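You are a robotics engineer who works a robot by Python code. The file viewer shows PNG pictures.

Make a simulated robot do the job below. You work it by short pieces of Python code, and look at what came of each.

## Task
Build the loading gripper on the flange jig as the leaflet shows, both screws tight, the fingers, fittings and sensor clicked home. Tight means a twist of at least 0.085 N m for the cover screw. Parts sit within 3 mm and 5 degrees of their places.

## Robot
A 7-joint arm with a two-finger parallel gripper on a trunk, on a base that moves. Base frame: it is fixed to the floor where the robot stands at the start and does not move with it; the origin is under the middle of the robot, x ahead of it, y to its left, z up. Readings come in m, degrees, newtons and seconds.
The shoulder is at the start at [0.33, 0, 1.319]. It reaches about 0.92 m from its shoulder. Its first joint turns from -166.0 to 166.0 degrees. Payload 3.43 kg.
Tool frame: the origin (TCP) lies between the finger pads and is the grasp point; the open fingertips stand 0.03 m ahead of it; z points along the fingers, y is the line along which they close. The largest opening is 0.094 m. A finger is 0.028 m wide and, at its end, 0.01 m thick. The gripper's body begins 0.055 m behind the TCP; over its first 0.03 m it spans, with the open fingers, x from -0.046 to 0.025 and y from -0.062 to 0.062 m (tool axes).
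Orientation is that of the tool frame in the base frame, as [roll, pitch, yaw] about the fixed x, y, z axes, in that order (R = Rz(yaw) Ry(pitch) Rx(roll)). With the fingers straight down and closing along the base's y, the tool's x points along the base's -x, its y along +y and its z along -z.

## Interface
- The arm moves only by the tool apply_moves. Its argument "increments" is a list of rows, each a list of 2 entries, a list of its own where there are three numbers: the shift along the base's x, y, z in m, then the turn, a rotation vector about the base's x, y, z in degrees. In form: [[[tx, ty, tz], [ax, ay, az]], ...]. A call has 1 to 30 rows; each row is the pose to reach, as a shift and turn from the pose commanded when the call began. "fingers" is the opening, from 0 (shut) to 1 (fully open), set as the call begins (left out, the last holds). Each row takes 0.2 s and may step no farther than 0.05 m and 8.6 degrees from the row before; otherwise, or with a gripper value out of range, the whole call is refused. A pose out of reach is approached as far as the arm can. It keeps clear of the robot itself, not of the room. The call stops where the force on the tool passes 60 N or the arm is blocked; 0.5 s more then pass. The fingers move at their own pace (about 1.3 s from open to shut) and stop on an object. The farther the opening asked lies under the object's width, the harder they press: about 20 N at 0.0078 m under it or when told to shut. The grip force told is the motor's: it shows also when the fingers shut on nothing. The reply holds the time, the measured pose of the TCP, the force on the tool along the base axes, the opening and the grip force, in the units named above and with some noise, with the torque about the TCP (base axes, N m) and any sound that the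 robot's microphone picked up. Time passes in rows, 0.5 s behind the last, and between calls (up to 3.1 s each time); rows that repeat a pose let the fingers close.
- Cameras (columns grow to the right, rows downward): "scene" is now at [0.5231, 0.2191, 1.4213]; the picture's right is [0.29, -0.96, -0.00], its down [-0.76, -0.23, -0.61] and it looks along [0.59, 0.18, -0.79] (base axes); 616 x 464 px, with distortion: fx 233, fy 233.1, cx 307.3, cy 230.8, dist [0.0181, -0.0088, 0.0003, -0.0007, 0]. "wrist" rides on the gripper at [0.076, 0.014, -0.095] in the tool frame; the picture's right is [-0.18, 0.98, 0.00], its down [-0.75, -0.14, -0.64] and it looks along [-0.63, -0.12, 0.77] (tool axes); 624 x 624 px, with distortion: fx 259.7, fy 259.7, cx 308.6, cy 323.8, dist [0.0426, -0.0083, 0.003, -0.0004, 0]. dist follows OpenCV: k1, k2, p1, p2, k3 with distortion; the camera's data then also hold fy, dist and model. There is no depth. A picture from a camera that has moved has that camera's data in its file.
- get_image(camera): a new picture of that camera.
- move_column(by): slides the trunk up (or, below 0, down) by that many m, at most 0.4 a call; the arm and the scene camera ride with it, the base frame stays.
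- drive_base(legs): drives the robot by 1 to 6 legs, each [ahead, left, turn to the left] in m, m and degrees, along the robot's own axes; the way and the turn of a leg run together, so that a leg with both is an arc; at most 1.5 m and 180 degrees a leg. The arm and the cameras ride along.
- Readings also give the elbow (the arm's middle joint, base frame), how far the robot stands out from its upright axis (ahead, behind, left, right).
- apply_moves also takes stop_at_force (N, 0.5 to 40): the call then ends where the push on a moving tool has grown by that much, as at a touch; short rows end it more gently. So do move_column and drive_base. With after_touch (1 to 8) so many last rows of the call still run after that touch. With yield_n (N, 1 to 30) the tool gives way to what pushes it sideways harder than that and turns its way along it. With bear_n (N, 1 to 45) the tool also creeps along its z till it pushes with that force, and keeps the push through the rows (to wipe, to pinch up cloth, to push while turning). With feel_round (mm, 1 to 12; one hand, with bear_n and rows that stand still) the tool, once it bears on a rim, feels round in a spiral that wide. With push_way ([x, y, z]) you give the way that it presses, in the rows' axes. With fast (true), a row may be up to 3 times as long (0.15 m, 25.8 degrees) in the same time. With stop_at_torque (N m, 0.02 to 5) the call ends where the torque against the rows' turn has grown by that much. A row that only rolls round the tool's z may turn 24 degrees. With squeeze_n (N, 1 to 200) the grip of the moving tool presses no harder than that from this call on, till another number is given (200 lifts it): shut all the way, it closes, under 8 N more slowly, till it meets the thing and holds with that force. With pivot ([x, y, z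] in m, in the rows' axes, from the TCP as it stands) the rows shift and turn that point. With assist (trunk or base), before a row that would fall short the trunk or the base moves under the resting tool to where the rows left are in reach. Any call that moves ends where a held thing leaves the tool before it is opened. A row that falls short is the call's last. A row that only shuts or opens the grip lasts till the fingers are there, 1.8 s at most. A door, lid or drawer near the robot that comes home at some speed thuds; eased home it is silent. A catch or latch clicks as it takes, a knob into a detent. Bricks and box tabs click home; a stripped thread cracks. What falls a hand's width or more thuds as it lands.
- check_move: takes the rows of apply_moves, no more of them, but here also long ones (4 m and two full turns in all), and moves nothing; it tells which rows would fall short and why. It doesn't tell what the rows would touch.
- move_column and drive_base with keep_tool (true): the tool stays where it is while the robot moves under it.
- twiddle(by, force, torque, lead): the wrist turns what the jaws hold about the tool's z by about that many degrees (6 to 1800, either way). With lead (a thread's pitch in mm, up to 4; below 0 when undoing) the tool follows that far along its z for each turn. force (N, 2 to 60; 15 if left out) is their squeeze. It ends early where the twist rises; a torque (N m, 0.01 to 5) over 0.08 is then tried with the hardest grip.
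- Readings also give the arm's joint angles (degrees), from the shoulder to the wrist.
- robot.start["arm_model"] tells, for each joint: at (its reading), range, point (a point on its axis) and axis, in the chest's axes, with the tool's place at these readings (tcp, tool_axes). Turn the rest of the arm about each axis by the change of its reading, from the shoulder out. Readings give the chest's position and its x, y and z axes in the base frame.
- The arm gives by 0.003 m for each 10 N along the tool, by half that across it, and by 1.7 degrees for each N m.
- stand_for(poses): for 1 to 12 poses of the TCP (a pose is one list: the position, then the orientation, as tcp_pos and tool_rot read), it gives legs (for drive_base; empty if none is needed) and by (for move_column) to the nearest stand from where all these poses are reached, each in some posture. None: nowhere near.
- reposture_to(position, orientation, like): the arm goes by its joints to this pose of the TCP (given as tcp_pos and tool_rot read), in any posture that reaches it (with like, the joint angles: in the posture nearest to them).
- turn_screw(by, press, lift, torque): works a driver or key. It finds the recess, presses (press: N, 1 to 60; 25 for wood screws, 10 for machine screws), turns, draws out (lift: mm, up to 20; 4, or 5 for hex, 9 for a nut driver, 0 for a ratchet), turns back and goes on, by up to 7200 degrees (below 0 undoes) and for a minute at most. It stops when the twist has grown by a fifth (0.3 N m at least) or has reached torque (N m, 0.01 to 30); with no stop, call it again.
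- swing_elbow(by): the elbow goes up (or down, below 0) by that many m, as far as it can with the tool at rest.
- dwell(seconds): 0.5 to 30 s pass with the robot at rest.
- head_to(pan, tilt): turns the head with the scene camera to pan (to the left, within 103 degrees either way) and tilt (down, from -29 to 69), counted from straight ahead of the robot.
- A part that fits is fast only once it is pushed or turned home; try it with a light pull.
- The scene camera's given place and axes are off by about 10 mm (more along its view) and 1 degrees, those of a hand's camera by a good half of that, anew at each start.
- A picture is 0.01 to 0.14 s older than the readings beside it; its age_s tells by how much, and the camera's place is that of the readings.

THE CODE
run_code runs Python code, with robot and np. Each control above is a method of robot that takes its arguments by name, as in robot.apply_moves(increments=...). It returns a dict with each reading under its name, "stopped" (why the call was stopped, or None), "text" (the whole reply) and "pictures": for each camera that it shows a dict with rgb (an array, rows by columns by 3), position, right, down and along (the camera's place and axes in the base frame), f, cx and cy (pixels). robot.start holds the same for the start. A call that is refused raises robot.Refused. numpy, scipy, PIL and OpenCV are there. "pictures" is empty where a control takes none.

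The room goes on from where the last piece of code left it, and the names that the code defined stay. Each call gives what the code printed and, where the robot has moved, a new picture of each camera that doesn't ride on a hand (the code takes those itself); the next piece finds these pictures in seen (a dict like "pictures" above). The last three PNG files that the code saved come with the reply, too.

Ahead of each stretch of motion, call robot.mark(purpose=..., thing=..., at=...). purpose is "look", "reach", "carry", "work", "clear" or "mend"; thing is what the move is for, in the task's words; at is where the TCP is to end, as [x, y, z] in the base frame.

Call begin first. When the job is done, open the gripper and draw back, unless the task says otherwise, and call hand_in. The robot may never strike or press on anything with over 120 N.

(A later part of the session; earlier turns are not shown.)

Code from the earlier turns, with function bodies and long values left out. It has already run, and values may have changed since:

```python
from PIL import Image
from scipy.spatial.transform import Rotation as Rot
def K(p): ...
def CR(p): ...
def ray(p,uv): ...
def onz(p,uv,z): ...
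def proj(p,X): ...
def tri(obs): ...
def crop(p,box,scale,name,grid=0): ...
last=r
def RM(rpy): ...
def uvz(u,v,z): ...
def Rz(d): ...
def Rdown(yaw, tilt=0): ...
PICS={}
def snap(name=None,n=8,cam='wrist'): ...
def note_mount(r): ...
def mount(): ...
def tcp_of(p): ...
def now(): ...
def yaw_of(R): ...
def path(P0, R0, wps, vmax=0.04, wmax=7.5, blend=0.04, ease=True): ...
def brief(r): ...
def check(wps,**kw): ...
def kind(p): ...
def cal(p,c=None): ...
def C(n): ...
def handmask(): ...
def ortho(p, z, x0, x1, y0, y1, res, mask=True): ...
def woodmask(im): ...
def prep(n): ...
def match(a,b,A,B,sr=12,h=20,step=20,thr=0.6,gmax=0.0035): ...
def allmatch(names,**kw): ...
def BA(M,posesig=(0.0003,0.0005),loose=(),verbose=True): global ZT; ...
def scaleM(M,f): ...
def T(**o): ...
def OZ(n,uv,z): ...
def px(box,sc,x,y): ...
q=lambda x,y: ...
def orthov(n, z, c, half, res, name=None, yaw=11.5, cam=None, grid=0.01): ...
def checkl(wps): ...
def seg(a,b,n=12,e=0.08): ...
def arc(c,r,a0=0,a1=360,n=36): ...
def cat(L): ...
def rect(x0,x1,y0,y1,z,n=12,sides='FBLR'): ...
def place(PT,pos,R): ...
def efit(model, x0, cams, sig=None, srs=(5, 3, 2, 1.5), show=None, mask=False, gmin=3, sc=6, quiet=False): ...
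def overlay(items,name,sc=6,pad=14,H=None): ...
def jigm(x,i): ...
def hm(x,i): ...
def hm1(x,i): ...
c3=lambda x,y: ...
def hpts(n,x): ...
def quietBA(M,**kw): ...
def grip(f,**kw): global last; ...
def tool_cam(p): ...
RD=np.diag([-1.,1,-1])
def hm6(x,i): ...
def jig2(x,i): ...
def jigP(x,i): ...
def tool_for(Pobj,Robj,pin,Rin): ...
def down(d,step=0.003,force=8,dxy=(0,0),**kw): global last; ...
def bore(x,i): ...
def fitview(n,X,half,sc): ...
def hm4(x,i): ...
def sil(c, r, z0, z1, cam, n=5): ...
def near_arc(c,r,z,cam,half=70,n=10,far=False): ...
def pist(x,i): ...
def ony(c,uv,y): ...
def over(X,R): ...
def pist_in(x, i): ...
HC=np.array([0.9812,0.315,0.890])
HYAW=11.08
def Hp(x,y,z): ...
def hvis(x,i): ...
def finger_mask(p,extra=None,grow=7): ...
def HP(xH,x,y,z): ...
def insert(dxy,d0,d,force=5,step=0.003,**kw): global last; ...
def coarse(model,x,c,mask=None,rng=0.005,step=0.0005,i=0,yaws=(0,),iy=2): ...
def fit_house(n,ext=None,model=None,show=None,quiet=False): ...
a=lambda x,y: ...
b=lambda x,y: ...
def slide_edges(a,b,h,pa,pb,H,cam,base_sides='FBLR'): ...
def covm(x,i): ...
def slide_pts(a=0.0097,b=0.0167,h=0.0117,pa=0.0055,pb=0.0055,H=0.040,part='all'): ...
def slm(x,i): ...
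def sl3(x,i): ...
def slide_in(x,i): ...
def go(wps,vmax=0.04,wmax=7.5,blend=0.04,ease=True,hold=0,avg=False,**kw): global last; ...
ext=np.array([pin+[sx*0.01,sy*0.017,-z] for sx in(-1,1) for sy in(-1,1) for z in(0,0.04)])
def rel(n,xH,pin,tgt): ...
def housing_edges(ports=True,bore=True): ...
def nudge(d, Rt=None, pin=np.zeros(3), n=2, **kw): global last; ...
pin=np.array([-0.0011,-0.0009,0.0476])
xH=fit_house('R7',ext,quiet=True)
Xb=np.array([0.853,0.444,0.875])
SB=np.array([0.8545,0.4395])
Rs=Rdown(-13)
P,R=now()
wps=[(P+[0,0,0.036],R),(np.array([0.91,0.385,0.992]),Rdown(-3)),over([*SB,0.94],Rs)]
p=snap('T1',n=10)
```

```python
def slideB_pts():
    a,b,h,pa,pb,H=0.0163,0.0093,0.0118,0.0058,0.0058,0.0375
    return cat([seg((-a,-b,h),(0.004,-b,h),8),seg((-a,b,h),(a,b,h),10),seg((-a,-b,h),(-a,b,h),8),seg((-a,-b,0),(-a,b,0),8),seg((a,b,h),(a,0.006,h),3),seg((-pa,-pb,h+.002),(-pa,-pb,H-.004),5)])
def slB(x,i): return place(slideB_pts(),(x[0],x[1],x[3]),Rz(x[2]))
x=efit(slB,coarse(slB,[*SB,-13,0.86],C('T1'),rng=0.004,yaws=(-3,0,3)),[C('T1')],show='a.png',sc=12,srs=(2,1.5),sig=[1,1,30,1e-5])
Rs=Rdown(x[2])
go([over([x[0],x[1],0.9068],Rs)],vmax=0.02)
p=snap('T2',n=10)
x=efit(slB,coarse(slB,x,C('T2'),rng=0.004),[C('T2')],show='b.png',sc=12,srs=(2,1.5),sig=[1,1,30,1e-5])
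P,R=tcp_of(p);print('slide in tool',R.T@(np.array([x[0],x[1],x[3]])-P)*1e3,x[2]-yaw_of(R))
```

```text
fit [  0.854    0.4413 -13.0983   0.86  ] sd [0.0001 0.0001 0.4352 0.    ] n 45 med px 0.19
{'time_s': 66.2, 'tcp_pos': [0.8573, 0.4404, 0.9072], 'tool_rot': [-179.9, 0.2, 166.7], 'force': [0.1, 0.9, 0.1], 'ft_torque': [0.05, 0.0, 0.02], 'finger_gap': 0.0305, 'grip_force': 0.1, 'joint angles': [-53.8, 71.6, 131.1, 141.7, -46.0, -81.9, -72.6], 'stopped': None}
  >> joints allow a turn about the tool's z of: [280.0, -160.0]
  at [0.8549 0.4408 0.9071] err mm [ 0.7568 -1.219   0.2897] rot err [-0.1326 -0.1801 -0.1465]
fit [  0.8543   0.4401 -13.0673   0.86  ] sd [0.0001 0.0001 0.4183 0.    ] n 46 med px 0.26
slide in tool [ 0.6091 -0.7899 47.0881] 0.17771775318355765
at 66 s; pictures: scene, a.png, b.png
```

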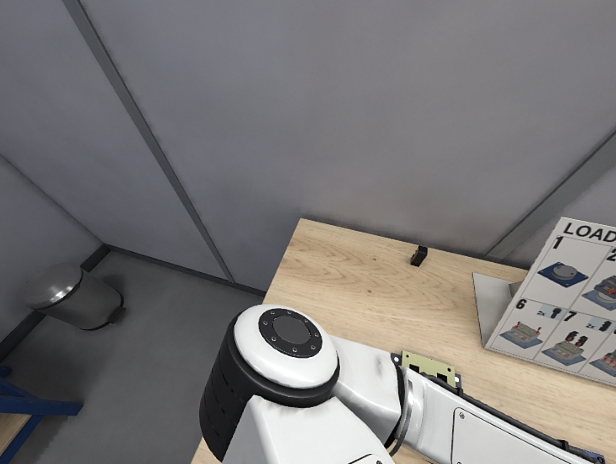

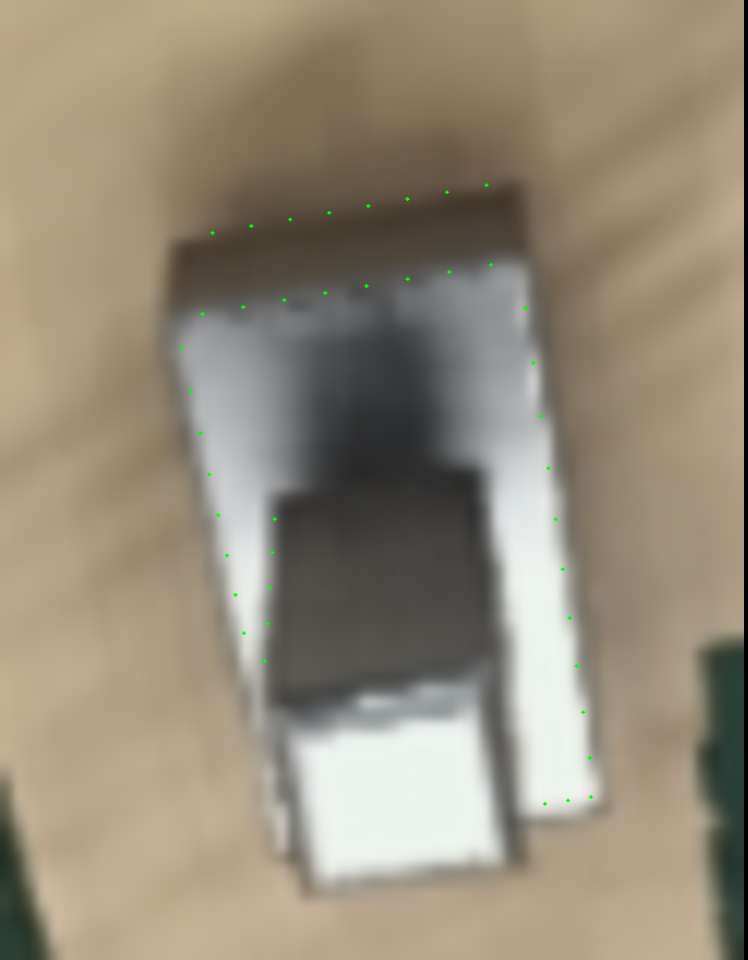

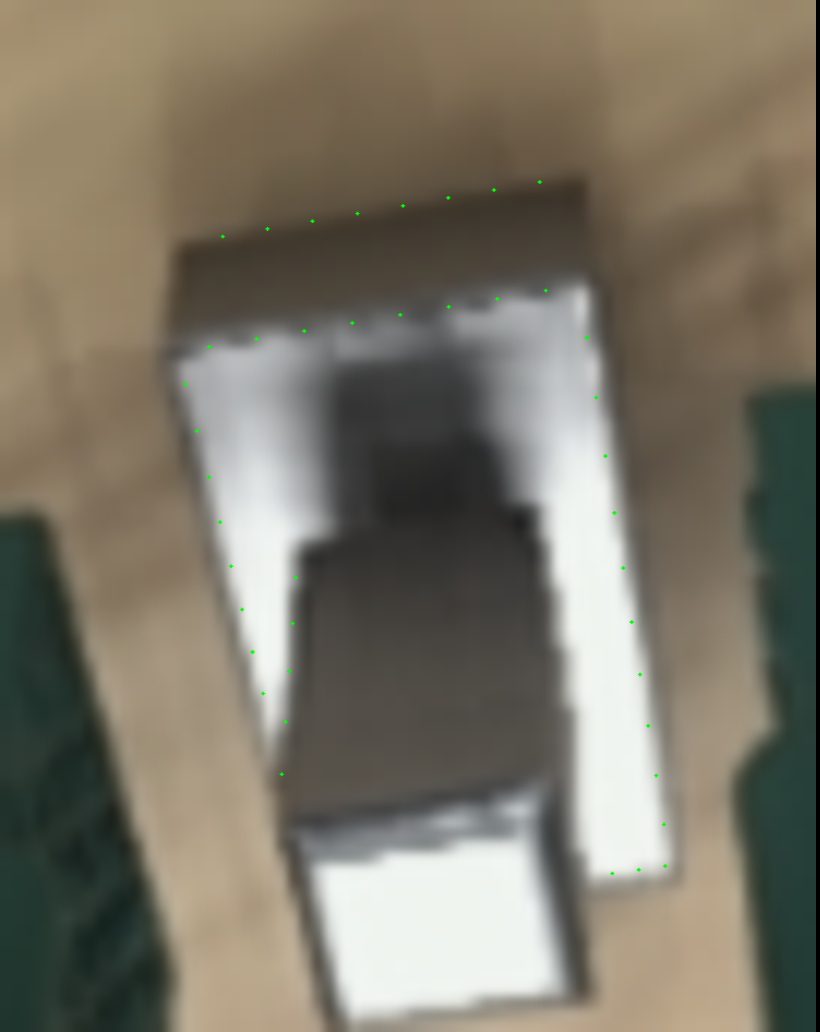

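```python
grip(0.0)
p=snap('T3',n=10)
def slB_in(x,i):
    a,b,h=0.0163,0.0093,0.0118
    return place(cat([seg((-a,-b,h),(-0.008,-b,h),4),seg((-a,b,h),(-0.008,b,h),4),seg((-a,-b,h),(-a,b,h),8),seg((-a,-b,0),(-a,b,0),8),seg((-a,-b-.0003,0),(-a,-b-.0003,h),4),seg((-a,b+.0003,0),(-a,b+.0003,h),4)]),x[:3],RD@Rz(x[3]))
xin=efit(slB_in,[0.0006,-0.0009,0.047,0],[tool_cam(p)],sig=[1,1,1e-5,0.3],srs=(2,1.5),show='b.png',sc=14)
pin=xin[:3].copy();P,R=now();Rj=Rdown(HYAW-90)
T1=Hp(0,-0.026,0.042+0.007)-Rj@pin
robot.mark(purpose='carry',thing='second slide',at=(T1-[0,0,0.019]).tolist())
go([(P+[0,0,0.03],R),(np.array([0.885,0.365,0.985]),Rdown(-40)),(np.array([0.955,0.287,1.0]),Rdown(-73)),(T1,Rj)],blend=0.03,vmax=0.03,avg=True)
p=snap('T4',n=10)
ext=np.array([pin+[sx*0.017,sy*0.01,-z] for sx in(-1,1) for sy in(-1,1) for z in(0,0.04)])
xH=fit_house('T4',ext,show='a.png');d=rel('T4',xH,pin,(0,-0.026,0.042))
efit(slB_in,xin,[tool_cam(p)],sig=[1,1,1e-5,0.3],srs=(2,1.5))
```

```text
{'time_s': 67.2, 'tcp_pos': [0.8573, 0.4407, 0.9071], 'tool_rot': [179.8, -0.2, 166.8], 'force': [-0.5, 0.1, 0.6], 'ft_torque': [0.01, -0.01, 0.01], 'finger_gap': 0.0116, 'grip_force': 19.7, 'joint angles': [-53.6, 71.5, 131.0, 141.6, -46.3, -82.3, -72.7], 'stopped': None}
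  >> mean force: [-0.22, 0.18, 0.18]
  >> joints allow a turn about the tool's z of: [280.0, -160.0]
fit [ 0.0002 -0.0005  0.047  -0.0578] sd [0.0001 0.0001 0.     0.2813] n 29 med px 0.14
{'time_s': 70.0, 'tcp_pos': [0.9853, 0.289, 0.984], 'tool_rot': [-179.5, 0.0, 101.4], 'force': [-0.7, -0.6, -1.0], 'ft_torque': [0.03, -0.02, 0.02], 'finger_gap': 0.0116, 'grip_force': 19.6, 'joint angles': [-17.8, 79.1, 106.1, 120.8, -72.7, -82.0, -14.9], 'stopped': None}
  >> joints allow a turn about the tool's z of: [190.0, -170.0]
  at [0.9869 0.2892 0.9841] err mm [ 0.1235 -0.2307 -1.9444] rot err [-0.0524  0.486   0.3318]
fit [ 0.9827  0.3156 11.4687  0.8898] sd [0.0001 0.0001 0.0653 0.0002] n 102 med px 0.3
part - place, base mm [-1.9189 -0.9474  5.2918]  housing axes [-2.069  -0.5469  5.2918]  yaw -90.05668531995359 lean [-0.4858 -0.0538]
fit [ 0.0001  0.0002  0.047  -0.1017] sd [0.0001 0.0001 0.     0.2955] n 27 med px 0.24
at 70 s; pictures: scene, b.png, a.png
```

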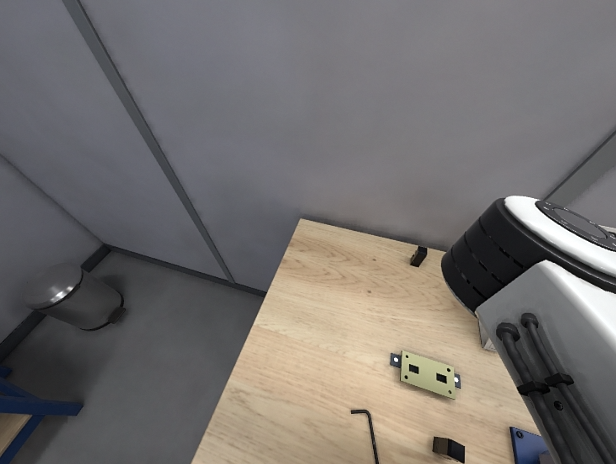

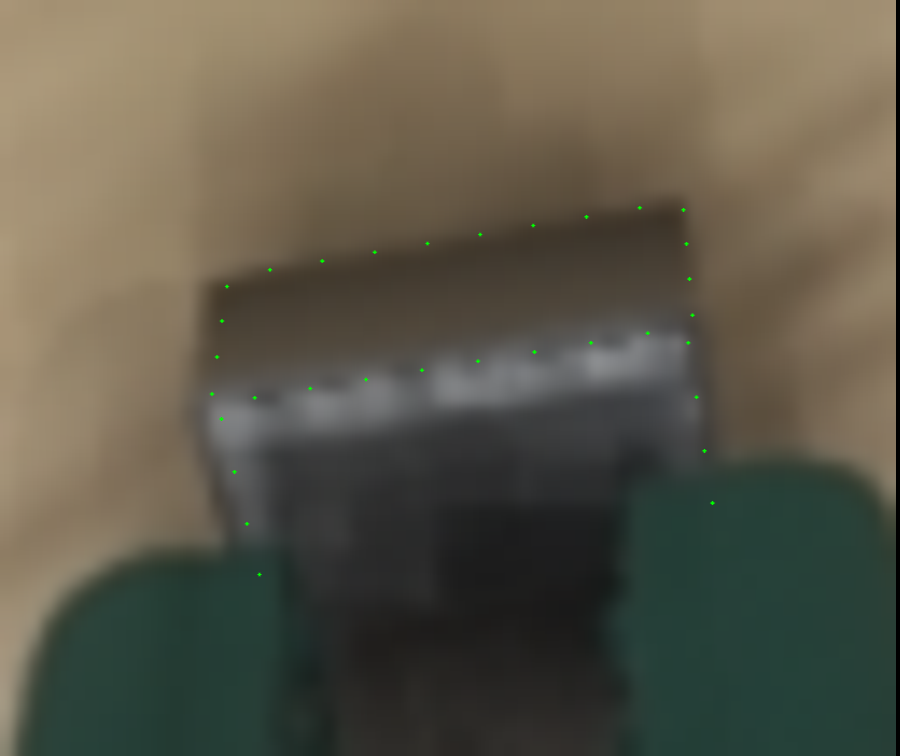

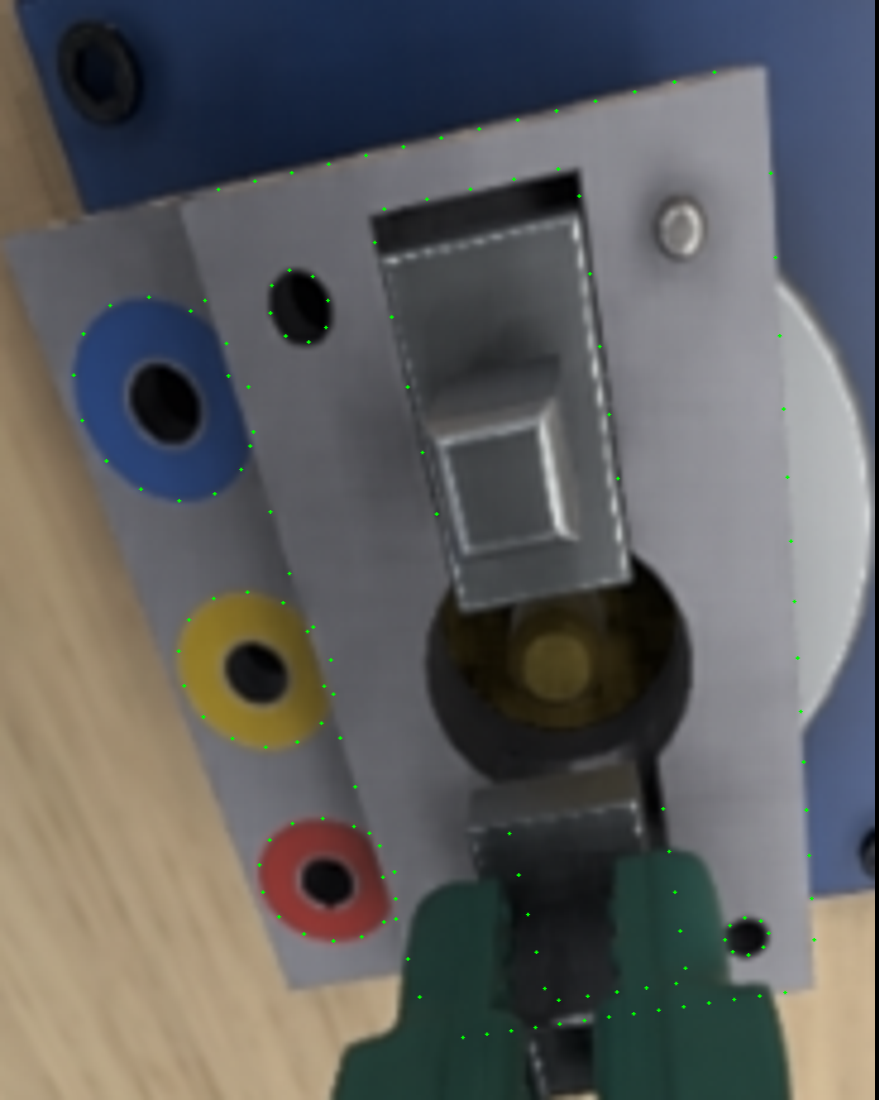

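```python
def R6(x): return Rot.from_rotvec([x[4],x[5],0],degrees=True).as_matrix()@Rz(x[2])
def fit6(n,edges,ext=None,show=None,quiet=False,x0=None,mk=None,rng=0.005,sc=6):
    mk=finger_mask(PICS[n],ext) if mk is None else mk
    m=lambda x,i: place(edges,(x[0],x[1],x[3]),R6(x))
    x=coarse(m,x0 if x0 is not None else [*HC[:2],HYAW,0.89,0,0],C(n),mk,rng=rng)
    return efit(m,x,[C(n)],srs=(3,2,1.5),mask=mk,show=show,quiet=quiet,sig=[1,1,10,0.003,0.3,0.3],sc=sc)
def rel6(n,x,pin,tgt,dy=0):
    # held point and tool axes relative to the housing; returns the base-frame error and the error turn
    P,R=tcp_of(PICS[n]);Rh=R6(x);q=Rh.T@(P+R@pin-np.array([x[0],x[1],x[3]]))-np.array(tgt);Rt=Rz(HYAW)@Rh.T@R
    e=Rot.from_matrix(Rt@Rdown(HYAW+dy).T).as_rotvec(degrees=True)
    print('part - place (housing axes) mm',q*1e3,' turn error deg',e);return Rz(HYAW)@q,e
def nudge6(d,e,pin,n=2,gain=1,**kw):
    global last
    P0,R0=now();rv=-np.array(e)*gain;Rt=Rot.from_rotvec(rv,degrees=True).as_matrix()@R0
    dd=np.array(d)+(R0-Rt)@pin
    w=[1] if n==1 else np.linspace(0,1,n+1)[1:]**0.7
    last=robot.apply_moves(increments=[[(dd*t).tolist(),(rv*t).tolist()] for t in w],**kw);brief(last);return last
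def side_edges():
    L=rect(-.0281,.0281,-.0501,.0501,.042,14)+[arc((-.019,.04,.042),.003,n=8),arc((.019,-.04,.042),.003,n=8)]
    L+=[arc((-.042,y,.022),.0104,60,300,n=12) for y in(-.032,0,.032)]+[arc((-.042,y,.022),.004,n=8) for y in(-.032,0,.032)]+[seg((-.0101,.046,.042),(.0101,.046,.042),5),seg((-.054,-.05,.022),(-.054,.05,.022),12)]
    return cat(L)
pin=np.array([0.0002,-0.0009,0.047])
x6=fit6('T4',side_edges(),ext);d,e=rel6('T4',x6,pin,(0,-0.026,0.042),-90)
nudge6(-d*[0.85,0.85,1]+[0,0,0.0018],e,pin,gain=0.7)
p=snap('T5',n=10);x6=fit6('T5',side_edges(),ext);d,e=rel6('T5',x6,pin,(0,-0.026,0.042),-90)
crop(p,(240,200,380,320),8,'a.png',20)
```

```text
fit [ 0.9828  0.3154 11.4565  0.8899 -0.3776 -0.2378] sd [0.0001 0.0001 0.0604 0.0002 0.1729 0.1538] n 132 med px 0.23
part - place (housing axes) mm [-2.4376 -0.6553  4.9545]  turn error deg [ 0.3283  0.7216 -0.0429]
{'time_s': 70.6, 'tcp_pos': [0.9871, 0.2914, 0.9836], 'tool_rot': [179.7, 0.4, 100.9], 'force': [0.4, 0.8, -0.6], 'ft_torque': [0.0, 0.03, -0.01], 'finger_gap': 0.0116, 'grip_force': 19.7, 'joint angles': [-18.1, 79.2, 106.3, 121.0, -71.8, -81.7, -14.5], 'stopped': None}
  >> joints allow a turn about the tool's z of: [190.0, -170.0]
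fit [ 0.9823  0.314  11.3829  0.8884  0.0693 -0.065 ] sd [0.0001 0.0001 0.061  0.0002 0.1161 0.151 ] n 118 med px 0.13
part - place (housing axes) mm [0.4948 0.3303 4.0242]  turn error deg [-0.4142 -0.1905 -0.3463]
at 71 s; pictures: scene, a.png
```

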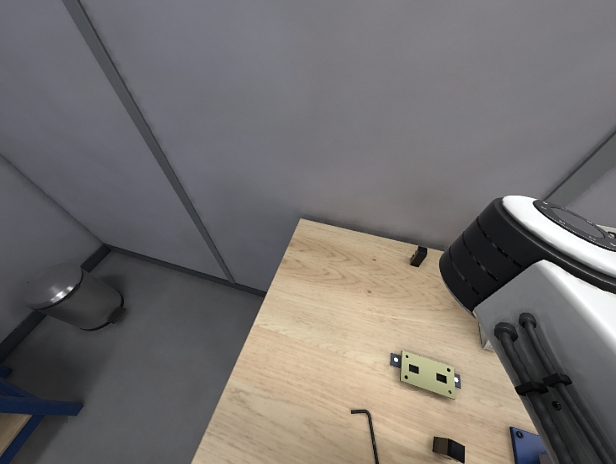

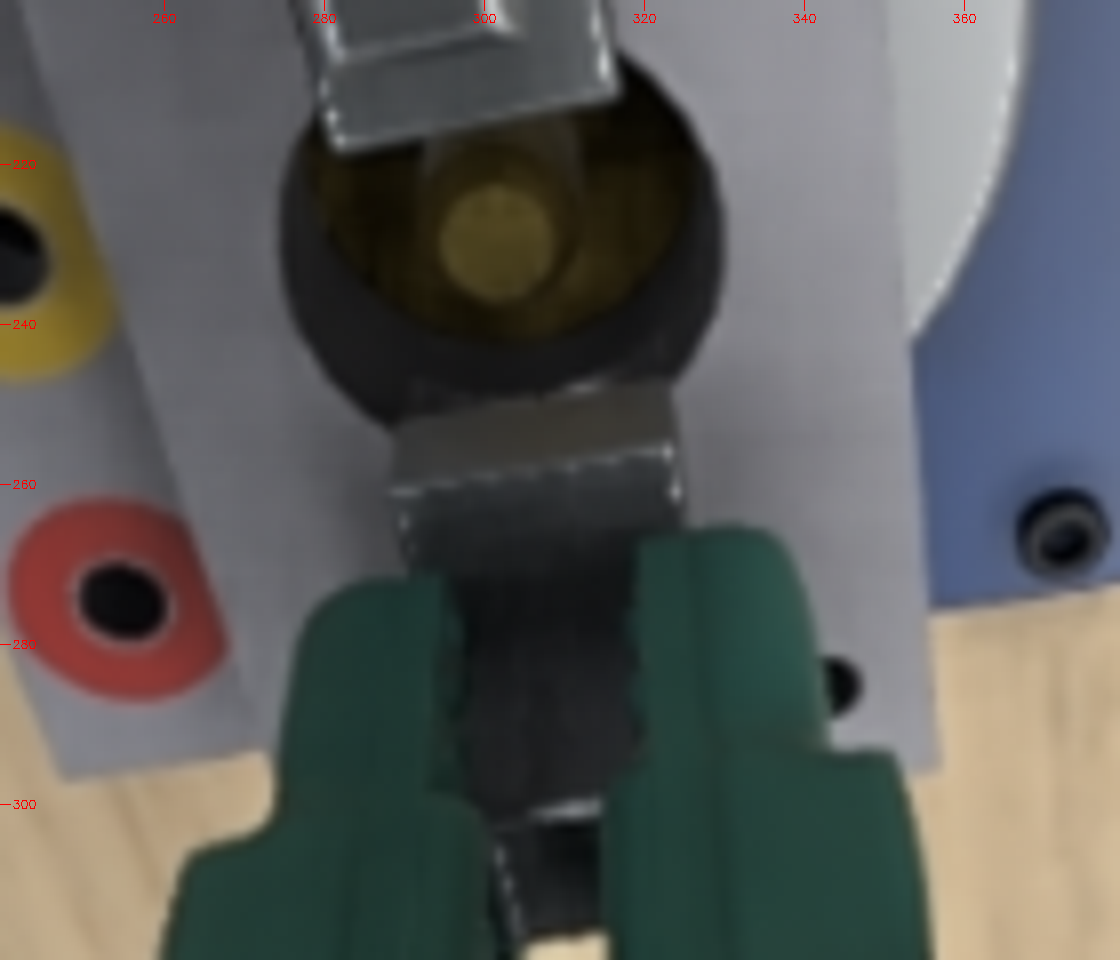

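```python
insert((-d[0],-d[1]-0.0003),0.002,0.018,force=4)
p=snap('T6',n=10);x6=fit6('T6',side_edges(),ext);d,e=rel6('T6',x6,pin,(0,-0.026,0.030),-90)
crop(p,(240,200,380,320),8,'a.png',20)
```

```text
{'time_s': 72.4, 'tcp_pos': [0.988, 0.2889, 0.9657], 'tool_rot': [179.7, 0.2, 100.8], 'force': [-0.1, 0.0, 0.8], 'ft_torque': [-0.04, 0.03, -0.01], 'finger_gap': 0.0116, 'grip_force': 20.5, 'joint angles': [-17.8, 77.6, 107.8, 119.6, -69.9, -80.8, -14.2], 'stopped': None}
  >> joints allow a turn about the tool's z of: [190.0, -180.0]
  moved mm [ -1.736   -0.3989 -14.4848] at [0.9868 0.2888 0.9669]
fit [ 0.9808  0.3158 11.2749  0.8904 -0.1958 -0.0522] sd [0.0001 0.0001 0.0535 0.0002 0.1296 0.1481] n 128 med px 0.2
part - place (housing axes) mm [-0.007  -1.8744 -0.6396]  turn error deg [-0.0857 -0.2654 -0.34  ]
at 72 s; pictures: scene, a.png
```

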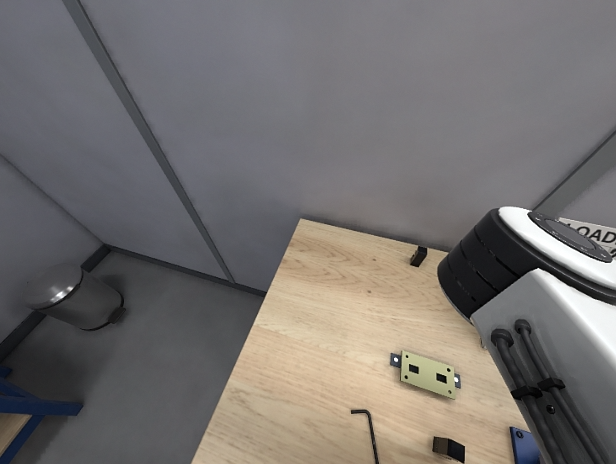

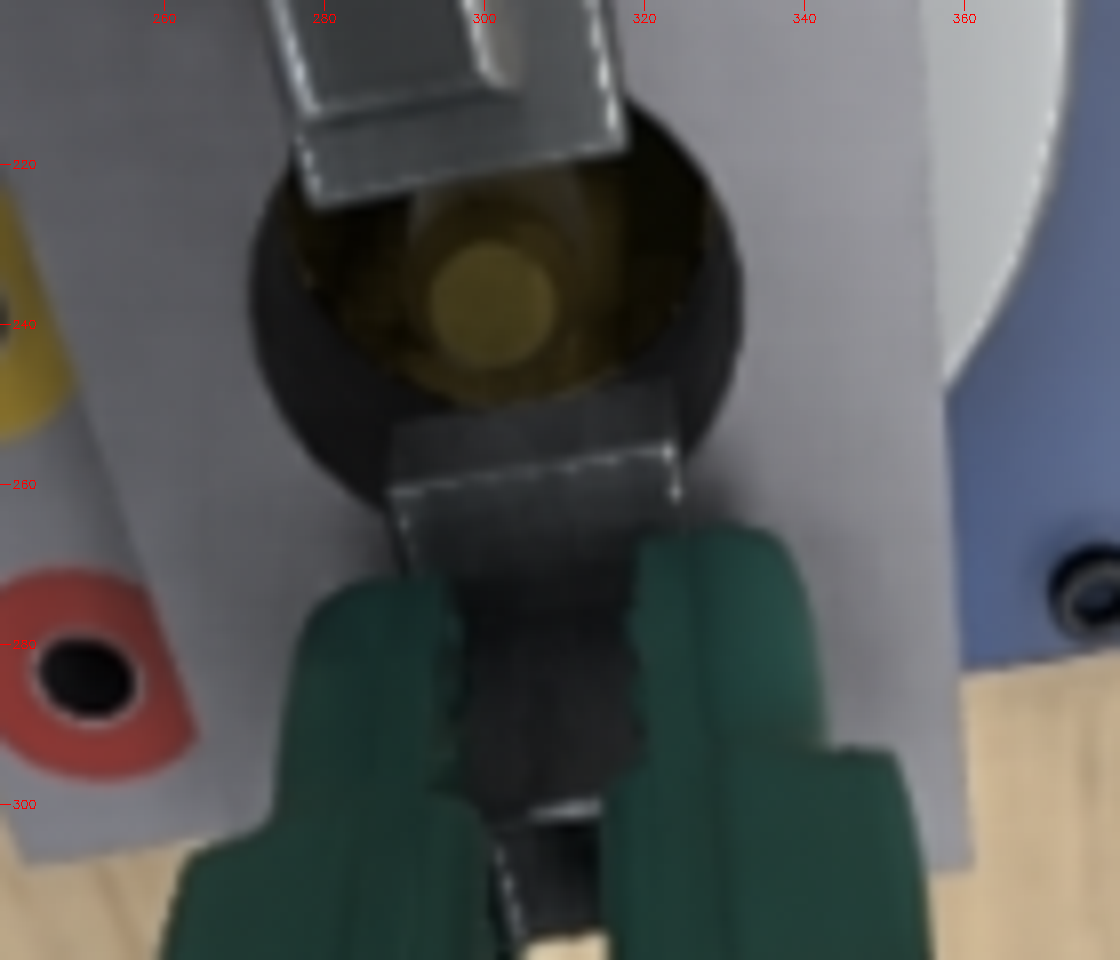

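```python
nudge(Rz(HYAW)@np.array([0,0.0016,0.0]),n=1)
p=snap('T7',n=8);x6=fit6('T7',side_edges(),ext);d,e=rel6('T7',x6,pin,(0,-0.026,0.030),-90)
P,R=now()
robot.mark(purpose='clear',thing='second slide',at=(P+[0,0,0.04]).tolist())
grip(0.27)
go([(P+[0,0,0.04],R)],vmax=0.03)
p=snap('T8',n=10);x6=fit6('T8',side_edges(),None)
def house_cam(n,x):
    # the camera in the housing's own frame
    c=dict(C(n));Rh=R6(x);c['position']=Rh.T@(c['position']-np.array([x[0],x[1],x[3]]));c['right'],c['down'],c['along']=(Rh.T@CR(c)).T;return c
hc=house_cam('T8',x6)
orthov(None,0.0418,(0,0),0.055,0.0001,'a.png',yaw=0,cam=hc)
```

```text
{'time_s': 72.9, 'tcp_pos': [0.9876, 0.29, 0.9665], 'tool_rot': [179.8, 0.4, 100.9], 'force': [-1.7, -0.4, 0.9], 'ft_torque': [-0.07, 0.08, 0.01], 'finger_gap': 0.0116, 'grip_force': 20.7, 'joint angles': [-18.1, 77.6, 107.9, 119.7, -70.0, -80.7, -14.0], 'stopped': None}
  >> joints allow a turn about the tool's z of: [190.0, -180.0]
fit [ 0.981   0.3146 11.4589  0.8901 -0.563  -0.1066] sd [0.0001 0.0001 0.0603 0.0003 0.1586 0.1584] n 123 med px 0.21
part - place (housing axes) mm [-0.1269 -1.0619 -1.1376]  turn error deg [ 0.2811 -0.0414 -0.504 ]
{'time_s': 73.6, 'tcp_pos': [0.988, 0.2903, 0.966], 'tool_rot': [179.8, 0.4, 101.0], 'force': [1.2, -0.1, 0.4], 'ft_torque': [0.0, 0.03, 0.02], 'finger_gap': 0.0255, 'grip_force': 0.1, 'joint angles': [-18.2, 77.6, 107.9, 119.7, -70.0, -80.7, -13.9], 'stopped': None}
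  >> mean force: [-0.44, -0.24, 0.69]
  >> joints allow a turn about the tool's z of: [190.0, -180.0]
{'time_s': 74.6, 'tcp_pos': [0.9879, 0.2923, 1.0052], 'tool_rot': [179.8, 0.4, 101.0], 'force': [-0.6, -0.5, 0.4], 'ft_torque': [0.01, 0.02, -0.01], 'finger_gap': 0.0255, 'grip_force': 0.0, 'joint angles': [-18.3, 81.4, 103.8, 122.5, -75.0, -82.8, -14.9], 'stopped': None}
  >> joints allow a turn about the tool's z of: [190.0, -170.0]
  at [0.9879 0.2909 1.0057] err mm [ 0.9688  2.3598 -0.6002] rot err [-0.1467  0.0119 -0.0086]
fit [ 0.9817  0.3148 11.1277  0.8898  0.1355  0.041 ] sd [0.0001 0.0001 0.0651 0.0002 0.1478 0.1355] n 120 med px 0.17
at 75 s; pictures: scene, a.png
```

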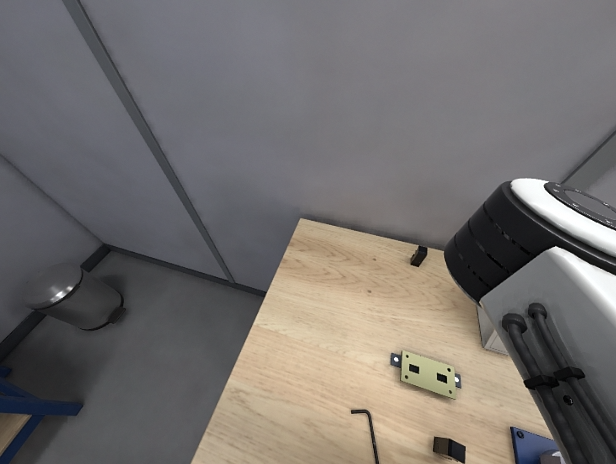

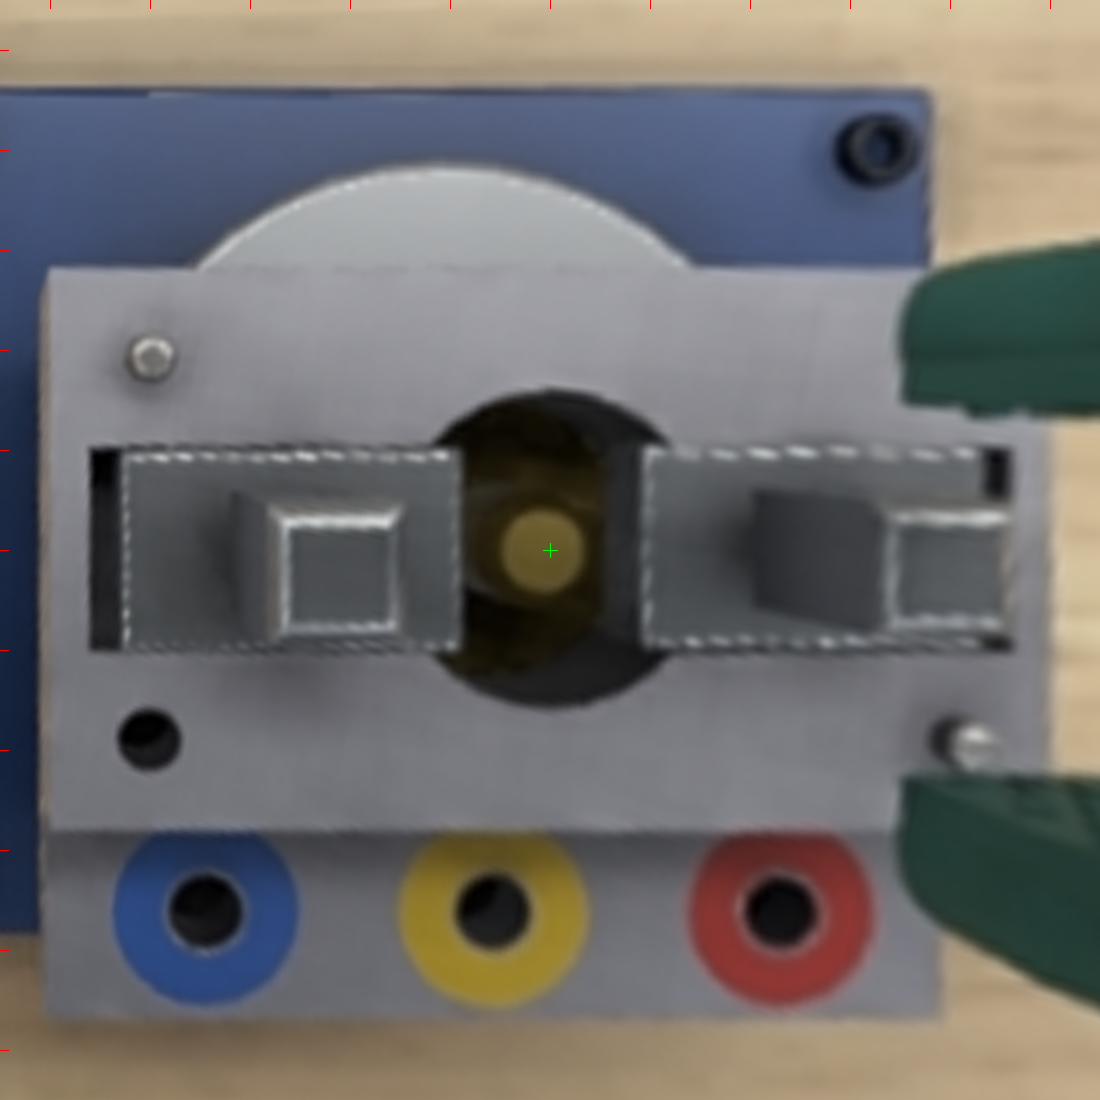

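```python
CV=np.array([1.0332,0.5496,0.8784]);Rs=Rdown(11.06-90);P,R=now()
robot.mark(purpose='reach',thing='cover',at=[CV[0],CV[1],0.904])
go([(np.array([1.02,0.48,1.003]),Rs),over([CV[0],CV[1],0.93],Rs)],blend=0.08,fingers=0.78,avg=True)
p=snap('C1',n=10)
def cover_edges():
    a,b,wy,wa,wb,hx,hy,r1,r2=0.028,0.05,0.026,0.0062,0.0091,0.019,0.04,0.0027,0.0022
    return cat(rect(-a,a,-b,b,0,14)+sum([rect(-wa,wa,s*wy-wb,s*wy+wb,0,4) for s in(-1,1)],[])+[arc((-s*hx,s*hy,0),r1,n=8) for s in(-1,1)]+[arc((s*hx,s*hy,0),r2,n=8) for s in(-1,1)])
xc6=fit6('C1',cover_edges(),x0=[CV[0],CV[1],11.06,CV[2],0,0],show='a.png')
def cth(x,i): return place(cat([seg((-.028,.05,-x[0]),(.028,.05,-x[0]),14)]),(CV[0],CV[1],CV[2]),Rz(11.06))
Xc=CV+[0,0.03,0]
Image.fromarray(np.hstack([fitview('Q3',Xc,60,7),fitview('Q1',Xc,60,7)])).save('b.png')
```

```text
{'time_s': 76.8, 'tcp_pos': [1.0312, 0.5494, 0.9284], 'tool_rot': [179.6, -0.1, 101.0], 'force': [0.0, -0.2, -0.4], 'ft_torque': [0.03, 0.01, 0.0], 'finger_gap': 0.073, 'grip_force': 0.1, 'joint angles': [-59.3, 82.2, 116.9, 115.1, -70.1, -69.4, 29.7], 'stopped': None}
  >> joints allow a turn about the tool's z of: [20.0, -230.0]
  at [1.0302 0.5499 0.9282] err mm [-3.7804  0.1657 -1.8181] rot err [ 0.1644 -0.3621  0.0251]
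fit [ 1.033   0.5502 10.8637  0.8786  0.1708 -0.0446] sd [0.     0.0001 0.0747 0.0002 0.1789 0.2326] n 117 med px 0.18
Q3 box 53 352 scale 7
Q1 box 77 315 scale 7
at 77 s; pictures: scene, a.png, b.png
```

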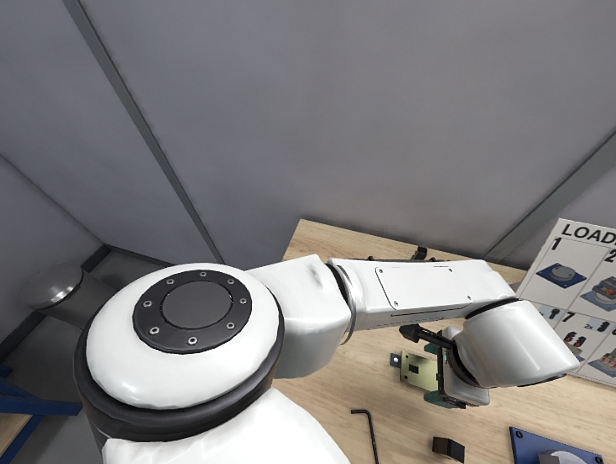

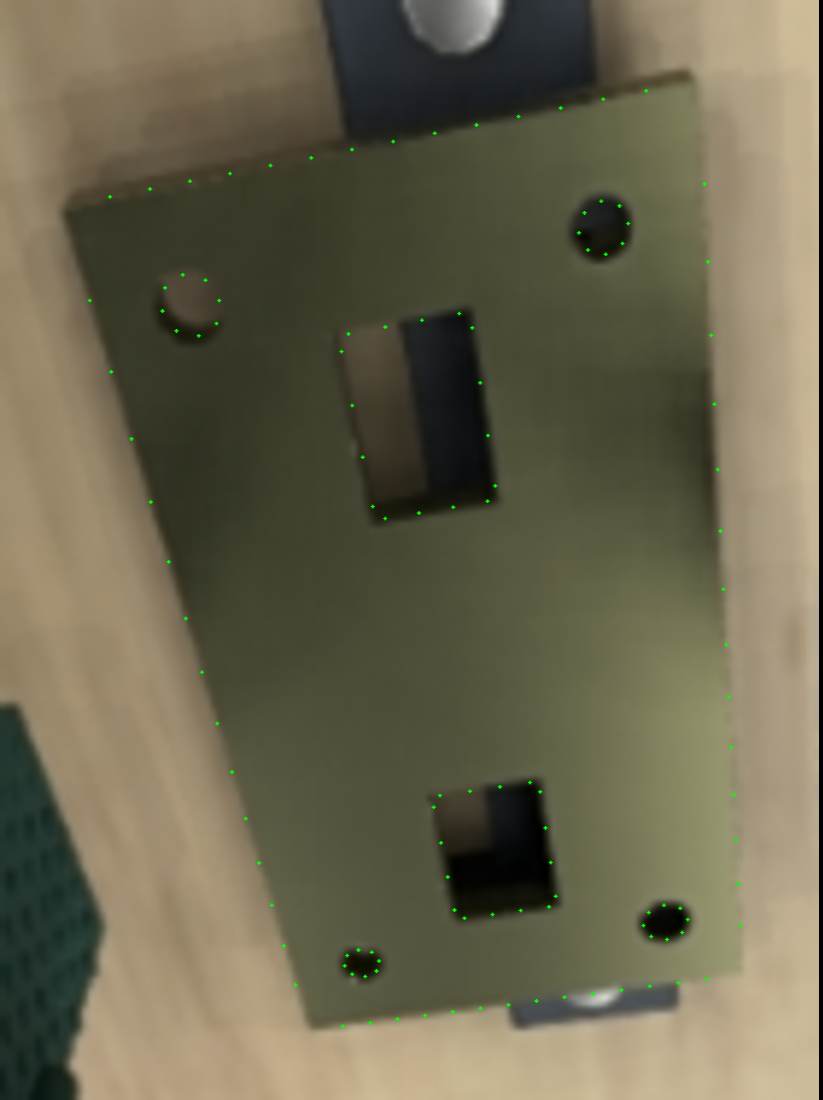

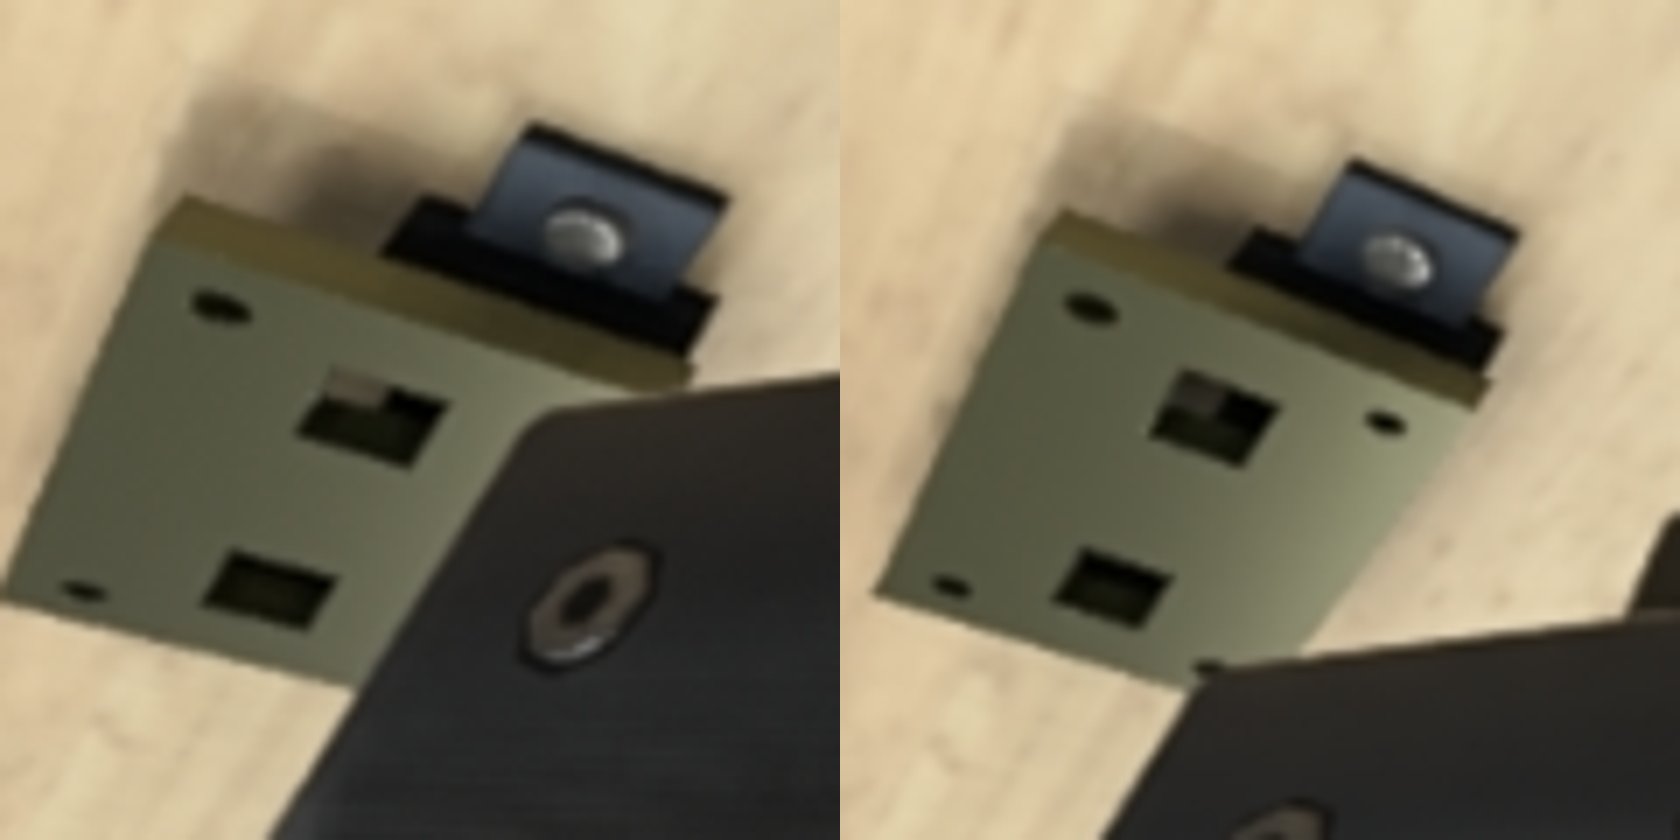

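```python
def vheight(c,uv_top,uv_bot,ztop):
    X=onz(c,uv_top,ztop);o,d=ray(c,uv_bot);t=((X-o)[:2]@d[:2])/(d[:2]@d[:2]);return X,(X-(o+d*t))*1e3
print(vheight(C('Q3'),px((53,352),7,152,237),px((53,352),7,186,195),0.8784))
print(vheight(C('Q1'),px((77,315),7,1038-840,240),px((77,315),7,1064-840,208),0.8784))
print(vheight(C('Q1'),px((77,315),7,1476-840,412),px((77,315),7,1492-840,380),0.8784))
for uv in((1256,228),(1505,328)):
    X=onz(C('Q1'),px((77,315),7,uv[0]-840,uv[1]),0.8603);print('stand corner in cover frame',Rz(11.06).T@(X-CV)*1e3)
X=onz(C('Q1'),px((77,315),7,1064-840,208),0.8724);print('cover corner',Rz(11.06).T@(X-CV)*1e3)
```

```text
(array([0.9971, 0.5945, 0.8784]), array([0.1891, 0.0089, 5.5861]))
(array([0.996 , 0.5934, 0.8784]), array([0.1802, 0.0073, 5.7157]))
(array([1.0503, 0.6044, 0.8784]), array([0.2027, 0.0544, 5.7198]))
stand corner in cover frame [ -9.3865  44.692  -18.1   ]
stand corner in cover frame [ 25.5133  45.6796 -18.1   ]
cover corner [-28.3994  49.7028  -6.    ]
at 77 s; pictures: none, as the robot has not moved
```

```python
Rs=Rdown(xc6[2]-90+0.1)
go([over([xc6[0]-0.0005,xc6[1],xc6[3]+0.025],Rs)],vmax=0.02)
p=snap('C2',n=10)
def cov_in(x,i): return place(cover_edges(),x[:3],RD@Rz(x[5])@Rot.from_rotvec([x[3],x[4],0],degrees=True).as_matrix())
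def fit_in(model,x0,p,show=None,sig=None,rng=0.004,mk=None,sc=6):
    mk=finger_mask(p) if mk is None else mk;tc=tool_cam(p)
    x=coarse(model,x0,tc,mk,rng=rng) if rng else x0
    return efit(model,x,[tc],srs=(3,2,1.5),mask=mk,show=show,sig=sig,sc=sc)
xin=fit_in(cov_in,[0,-0.0008,0.025,0,0,90],p,show='a.png',sig=[1,1,1,0.3,0.3,5])
```

```text
{'time_s': 77.8, 'tcp_pos': [1.0334, 0.5499, 0.9056], 'tool_rot': [-179.9, 0.1, 101.1], 'force': [-0.1, -0.9, 0.6], 'ft_torque': [-0.03, -0.01, -0.01], 'finger_gap': 0.073, 'grip_force': 0.0, 'joint angles': [-58.7, 79.9, 118.5, 112.0, -68.8, -68.3, 31.1], 'stopped': None}
  >> joints allow a turn about the tool's z of: [40.0, -240.0]
  at [1.0333 0.5499 0.9049] err mm [-0.0082 -0.4883  1.3599] rot err [-0.0262 -0.0145  0.1057]
fit [-0.0004 -0.0002  0.0269  0.2655  0.0142 89.7853] sd [0.0001 0.0001 0.0002 0.1499 0.2039 0.0653] n 106 med px 0.14
at 78 s; pictures: scene, a.png
```

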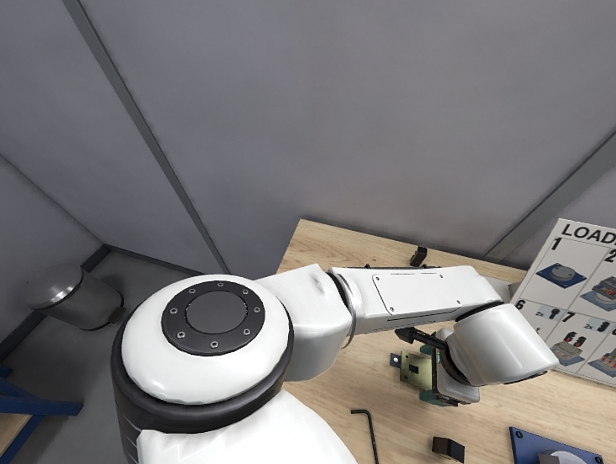

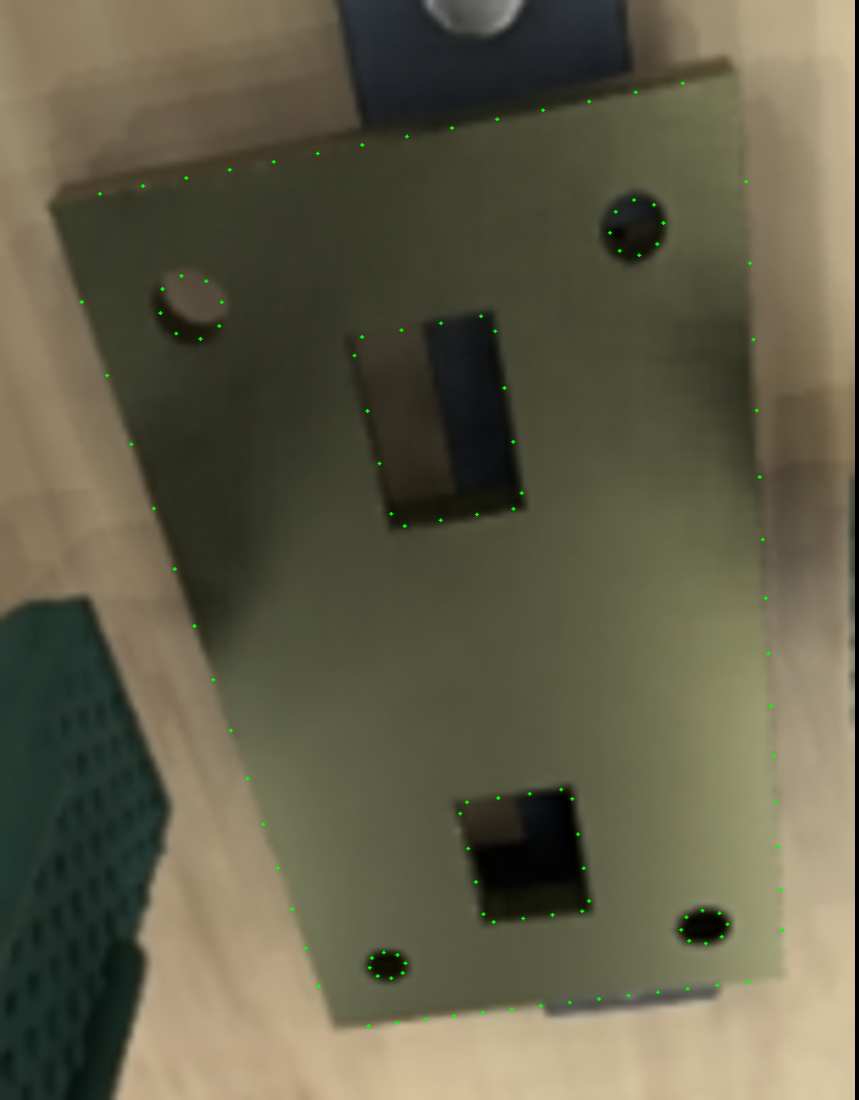

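```python
nudge([0.0005,0,-0.0023],n=1)
grip(0.0)
p=snap('C3',n=10)
xin=fit_in(cov_in,xin,p,show='a.png',sig=[1,1,1,0.3,0.3,5])
```

```text
{'time_s': 78.5, 'tcp_pos': [1.0349, 0.5513, 0.9026], 'tool_rot': [-179.9, 0.1, 101.1], 'force': [-0.5, -0.1, -0.4], 'ft_torque': [-0.03, 0.02, 0.0], 'finger_gap': 0.073, 'grip_force': 0.0, 'joint angles': [-58.5, 79.7, 118.5, 111.5, -68.7, -68.1, 31.2], 'stopped': None}
  >> joints allow a turn about the tool's z of: [40.0, -240.0]
{'time_s': 79.9, 'tcp_pos': [1.0351, 0.55, 0.9043], 'tool_rot': [-179.8, 0.1, 101.1], 'force': [-0.5, -0.1, 1.1], 'ft_torque': [-0.09, -0.03, -0.02], 'finger_gap': 0.0553, 'grip_force': 20.0, 'joint angles': [-58.5, 79.7, 118.4, 111.5, -68.9, -68.2, 31.4], 'stopped': None}
  >> mean force: [-0.24, 0.01, 0.46]
  >> joints allow a turn about the tool's z of: [40.0, -240.0]
fit [-0.     -0.0006  0.0254  0.3776  0.0908 89.7579] sd [0.0001 0.0001 0.0002 0.1415 0.196  0.0675] n 94 med px 0.14
at 80 s; pictures: scene, a.png
```

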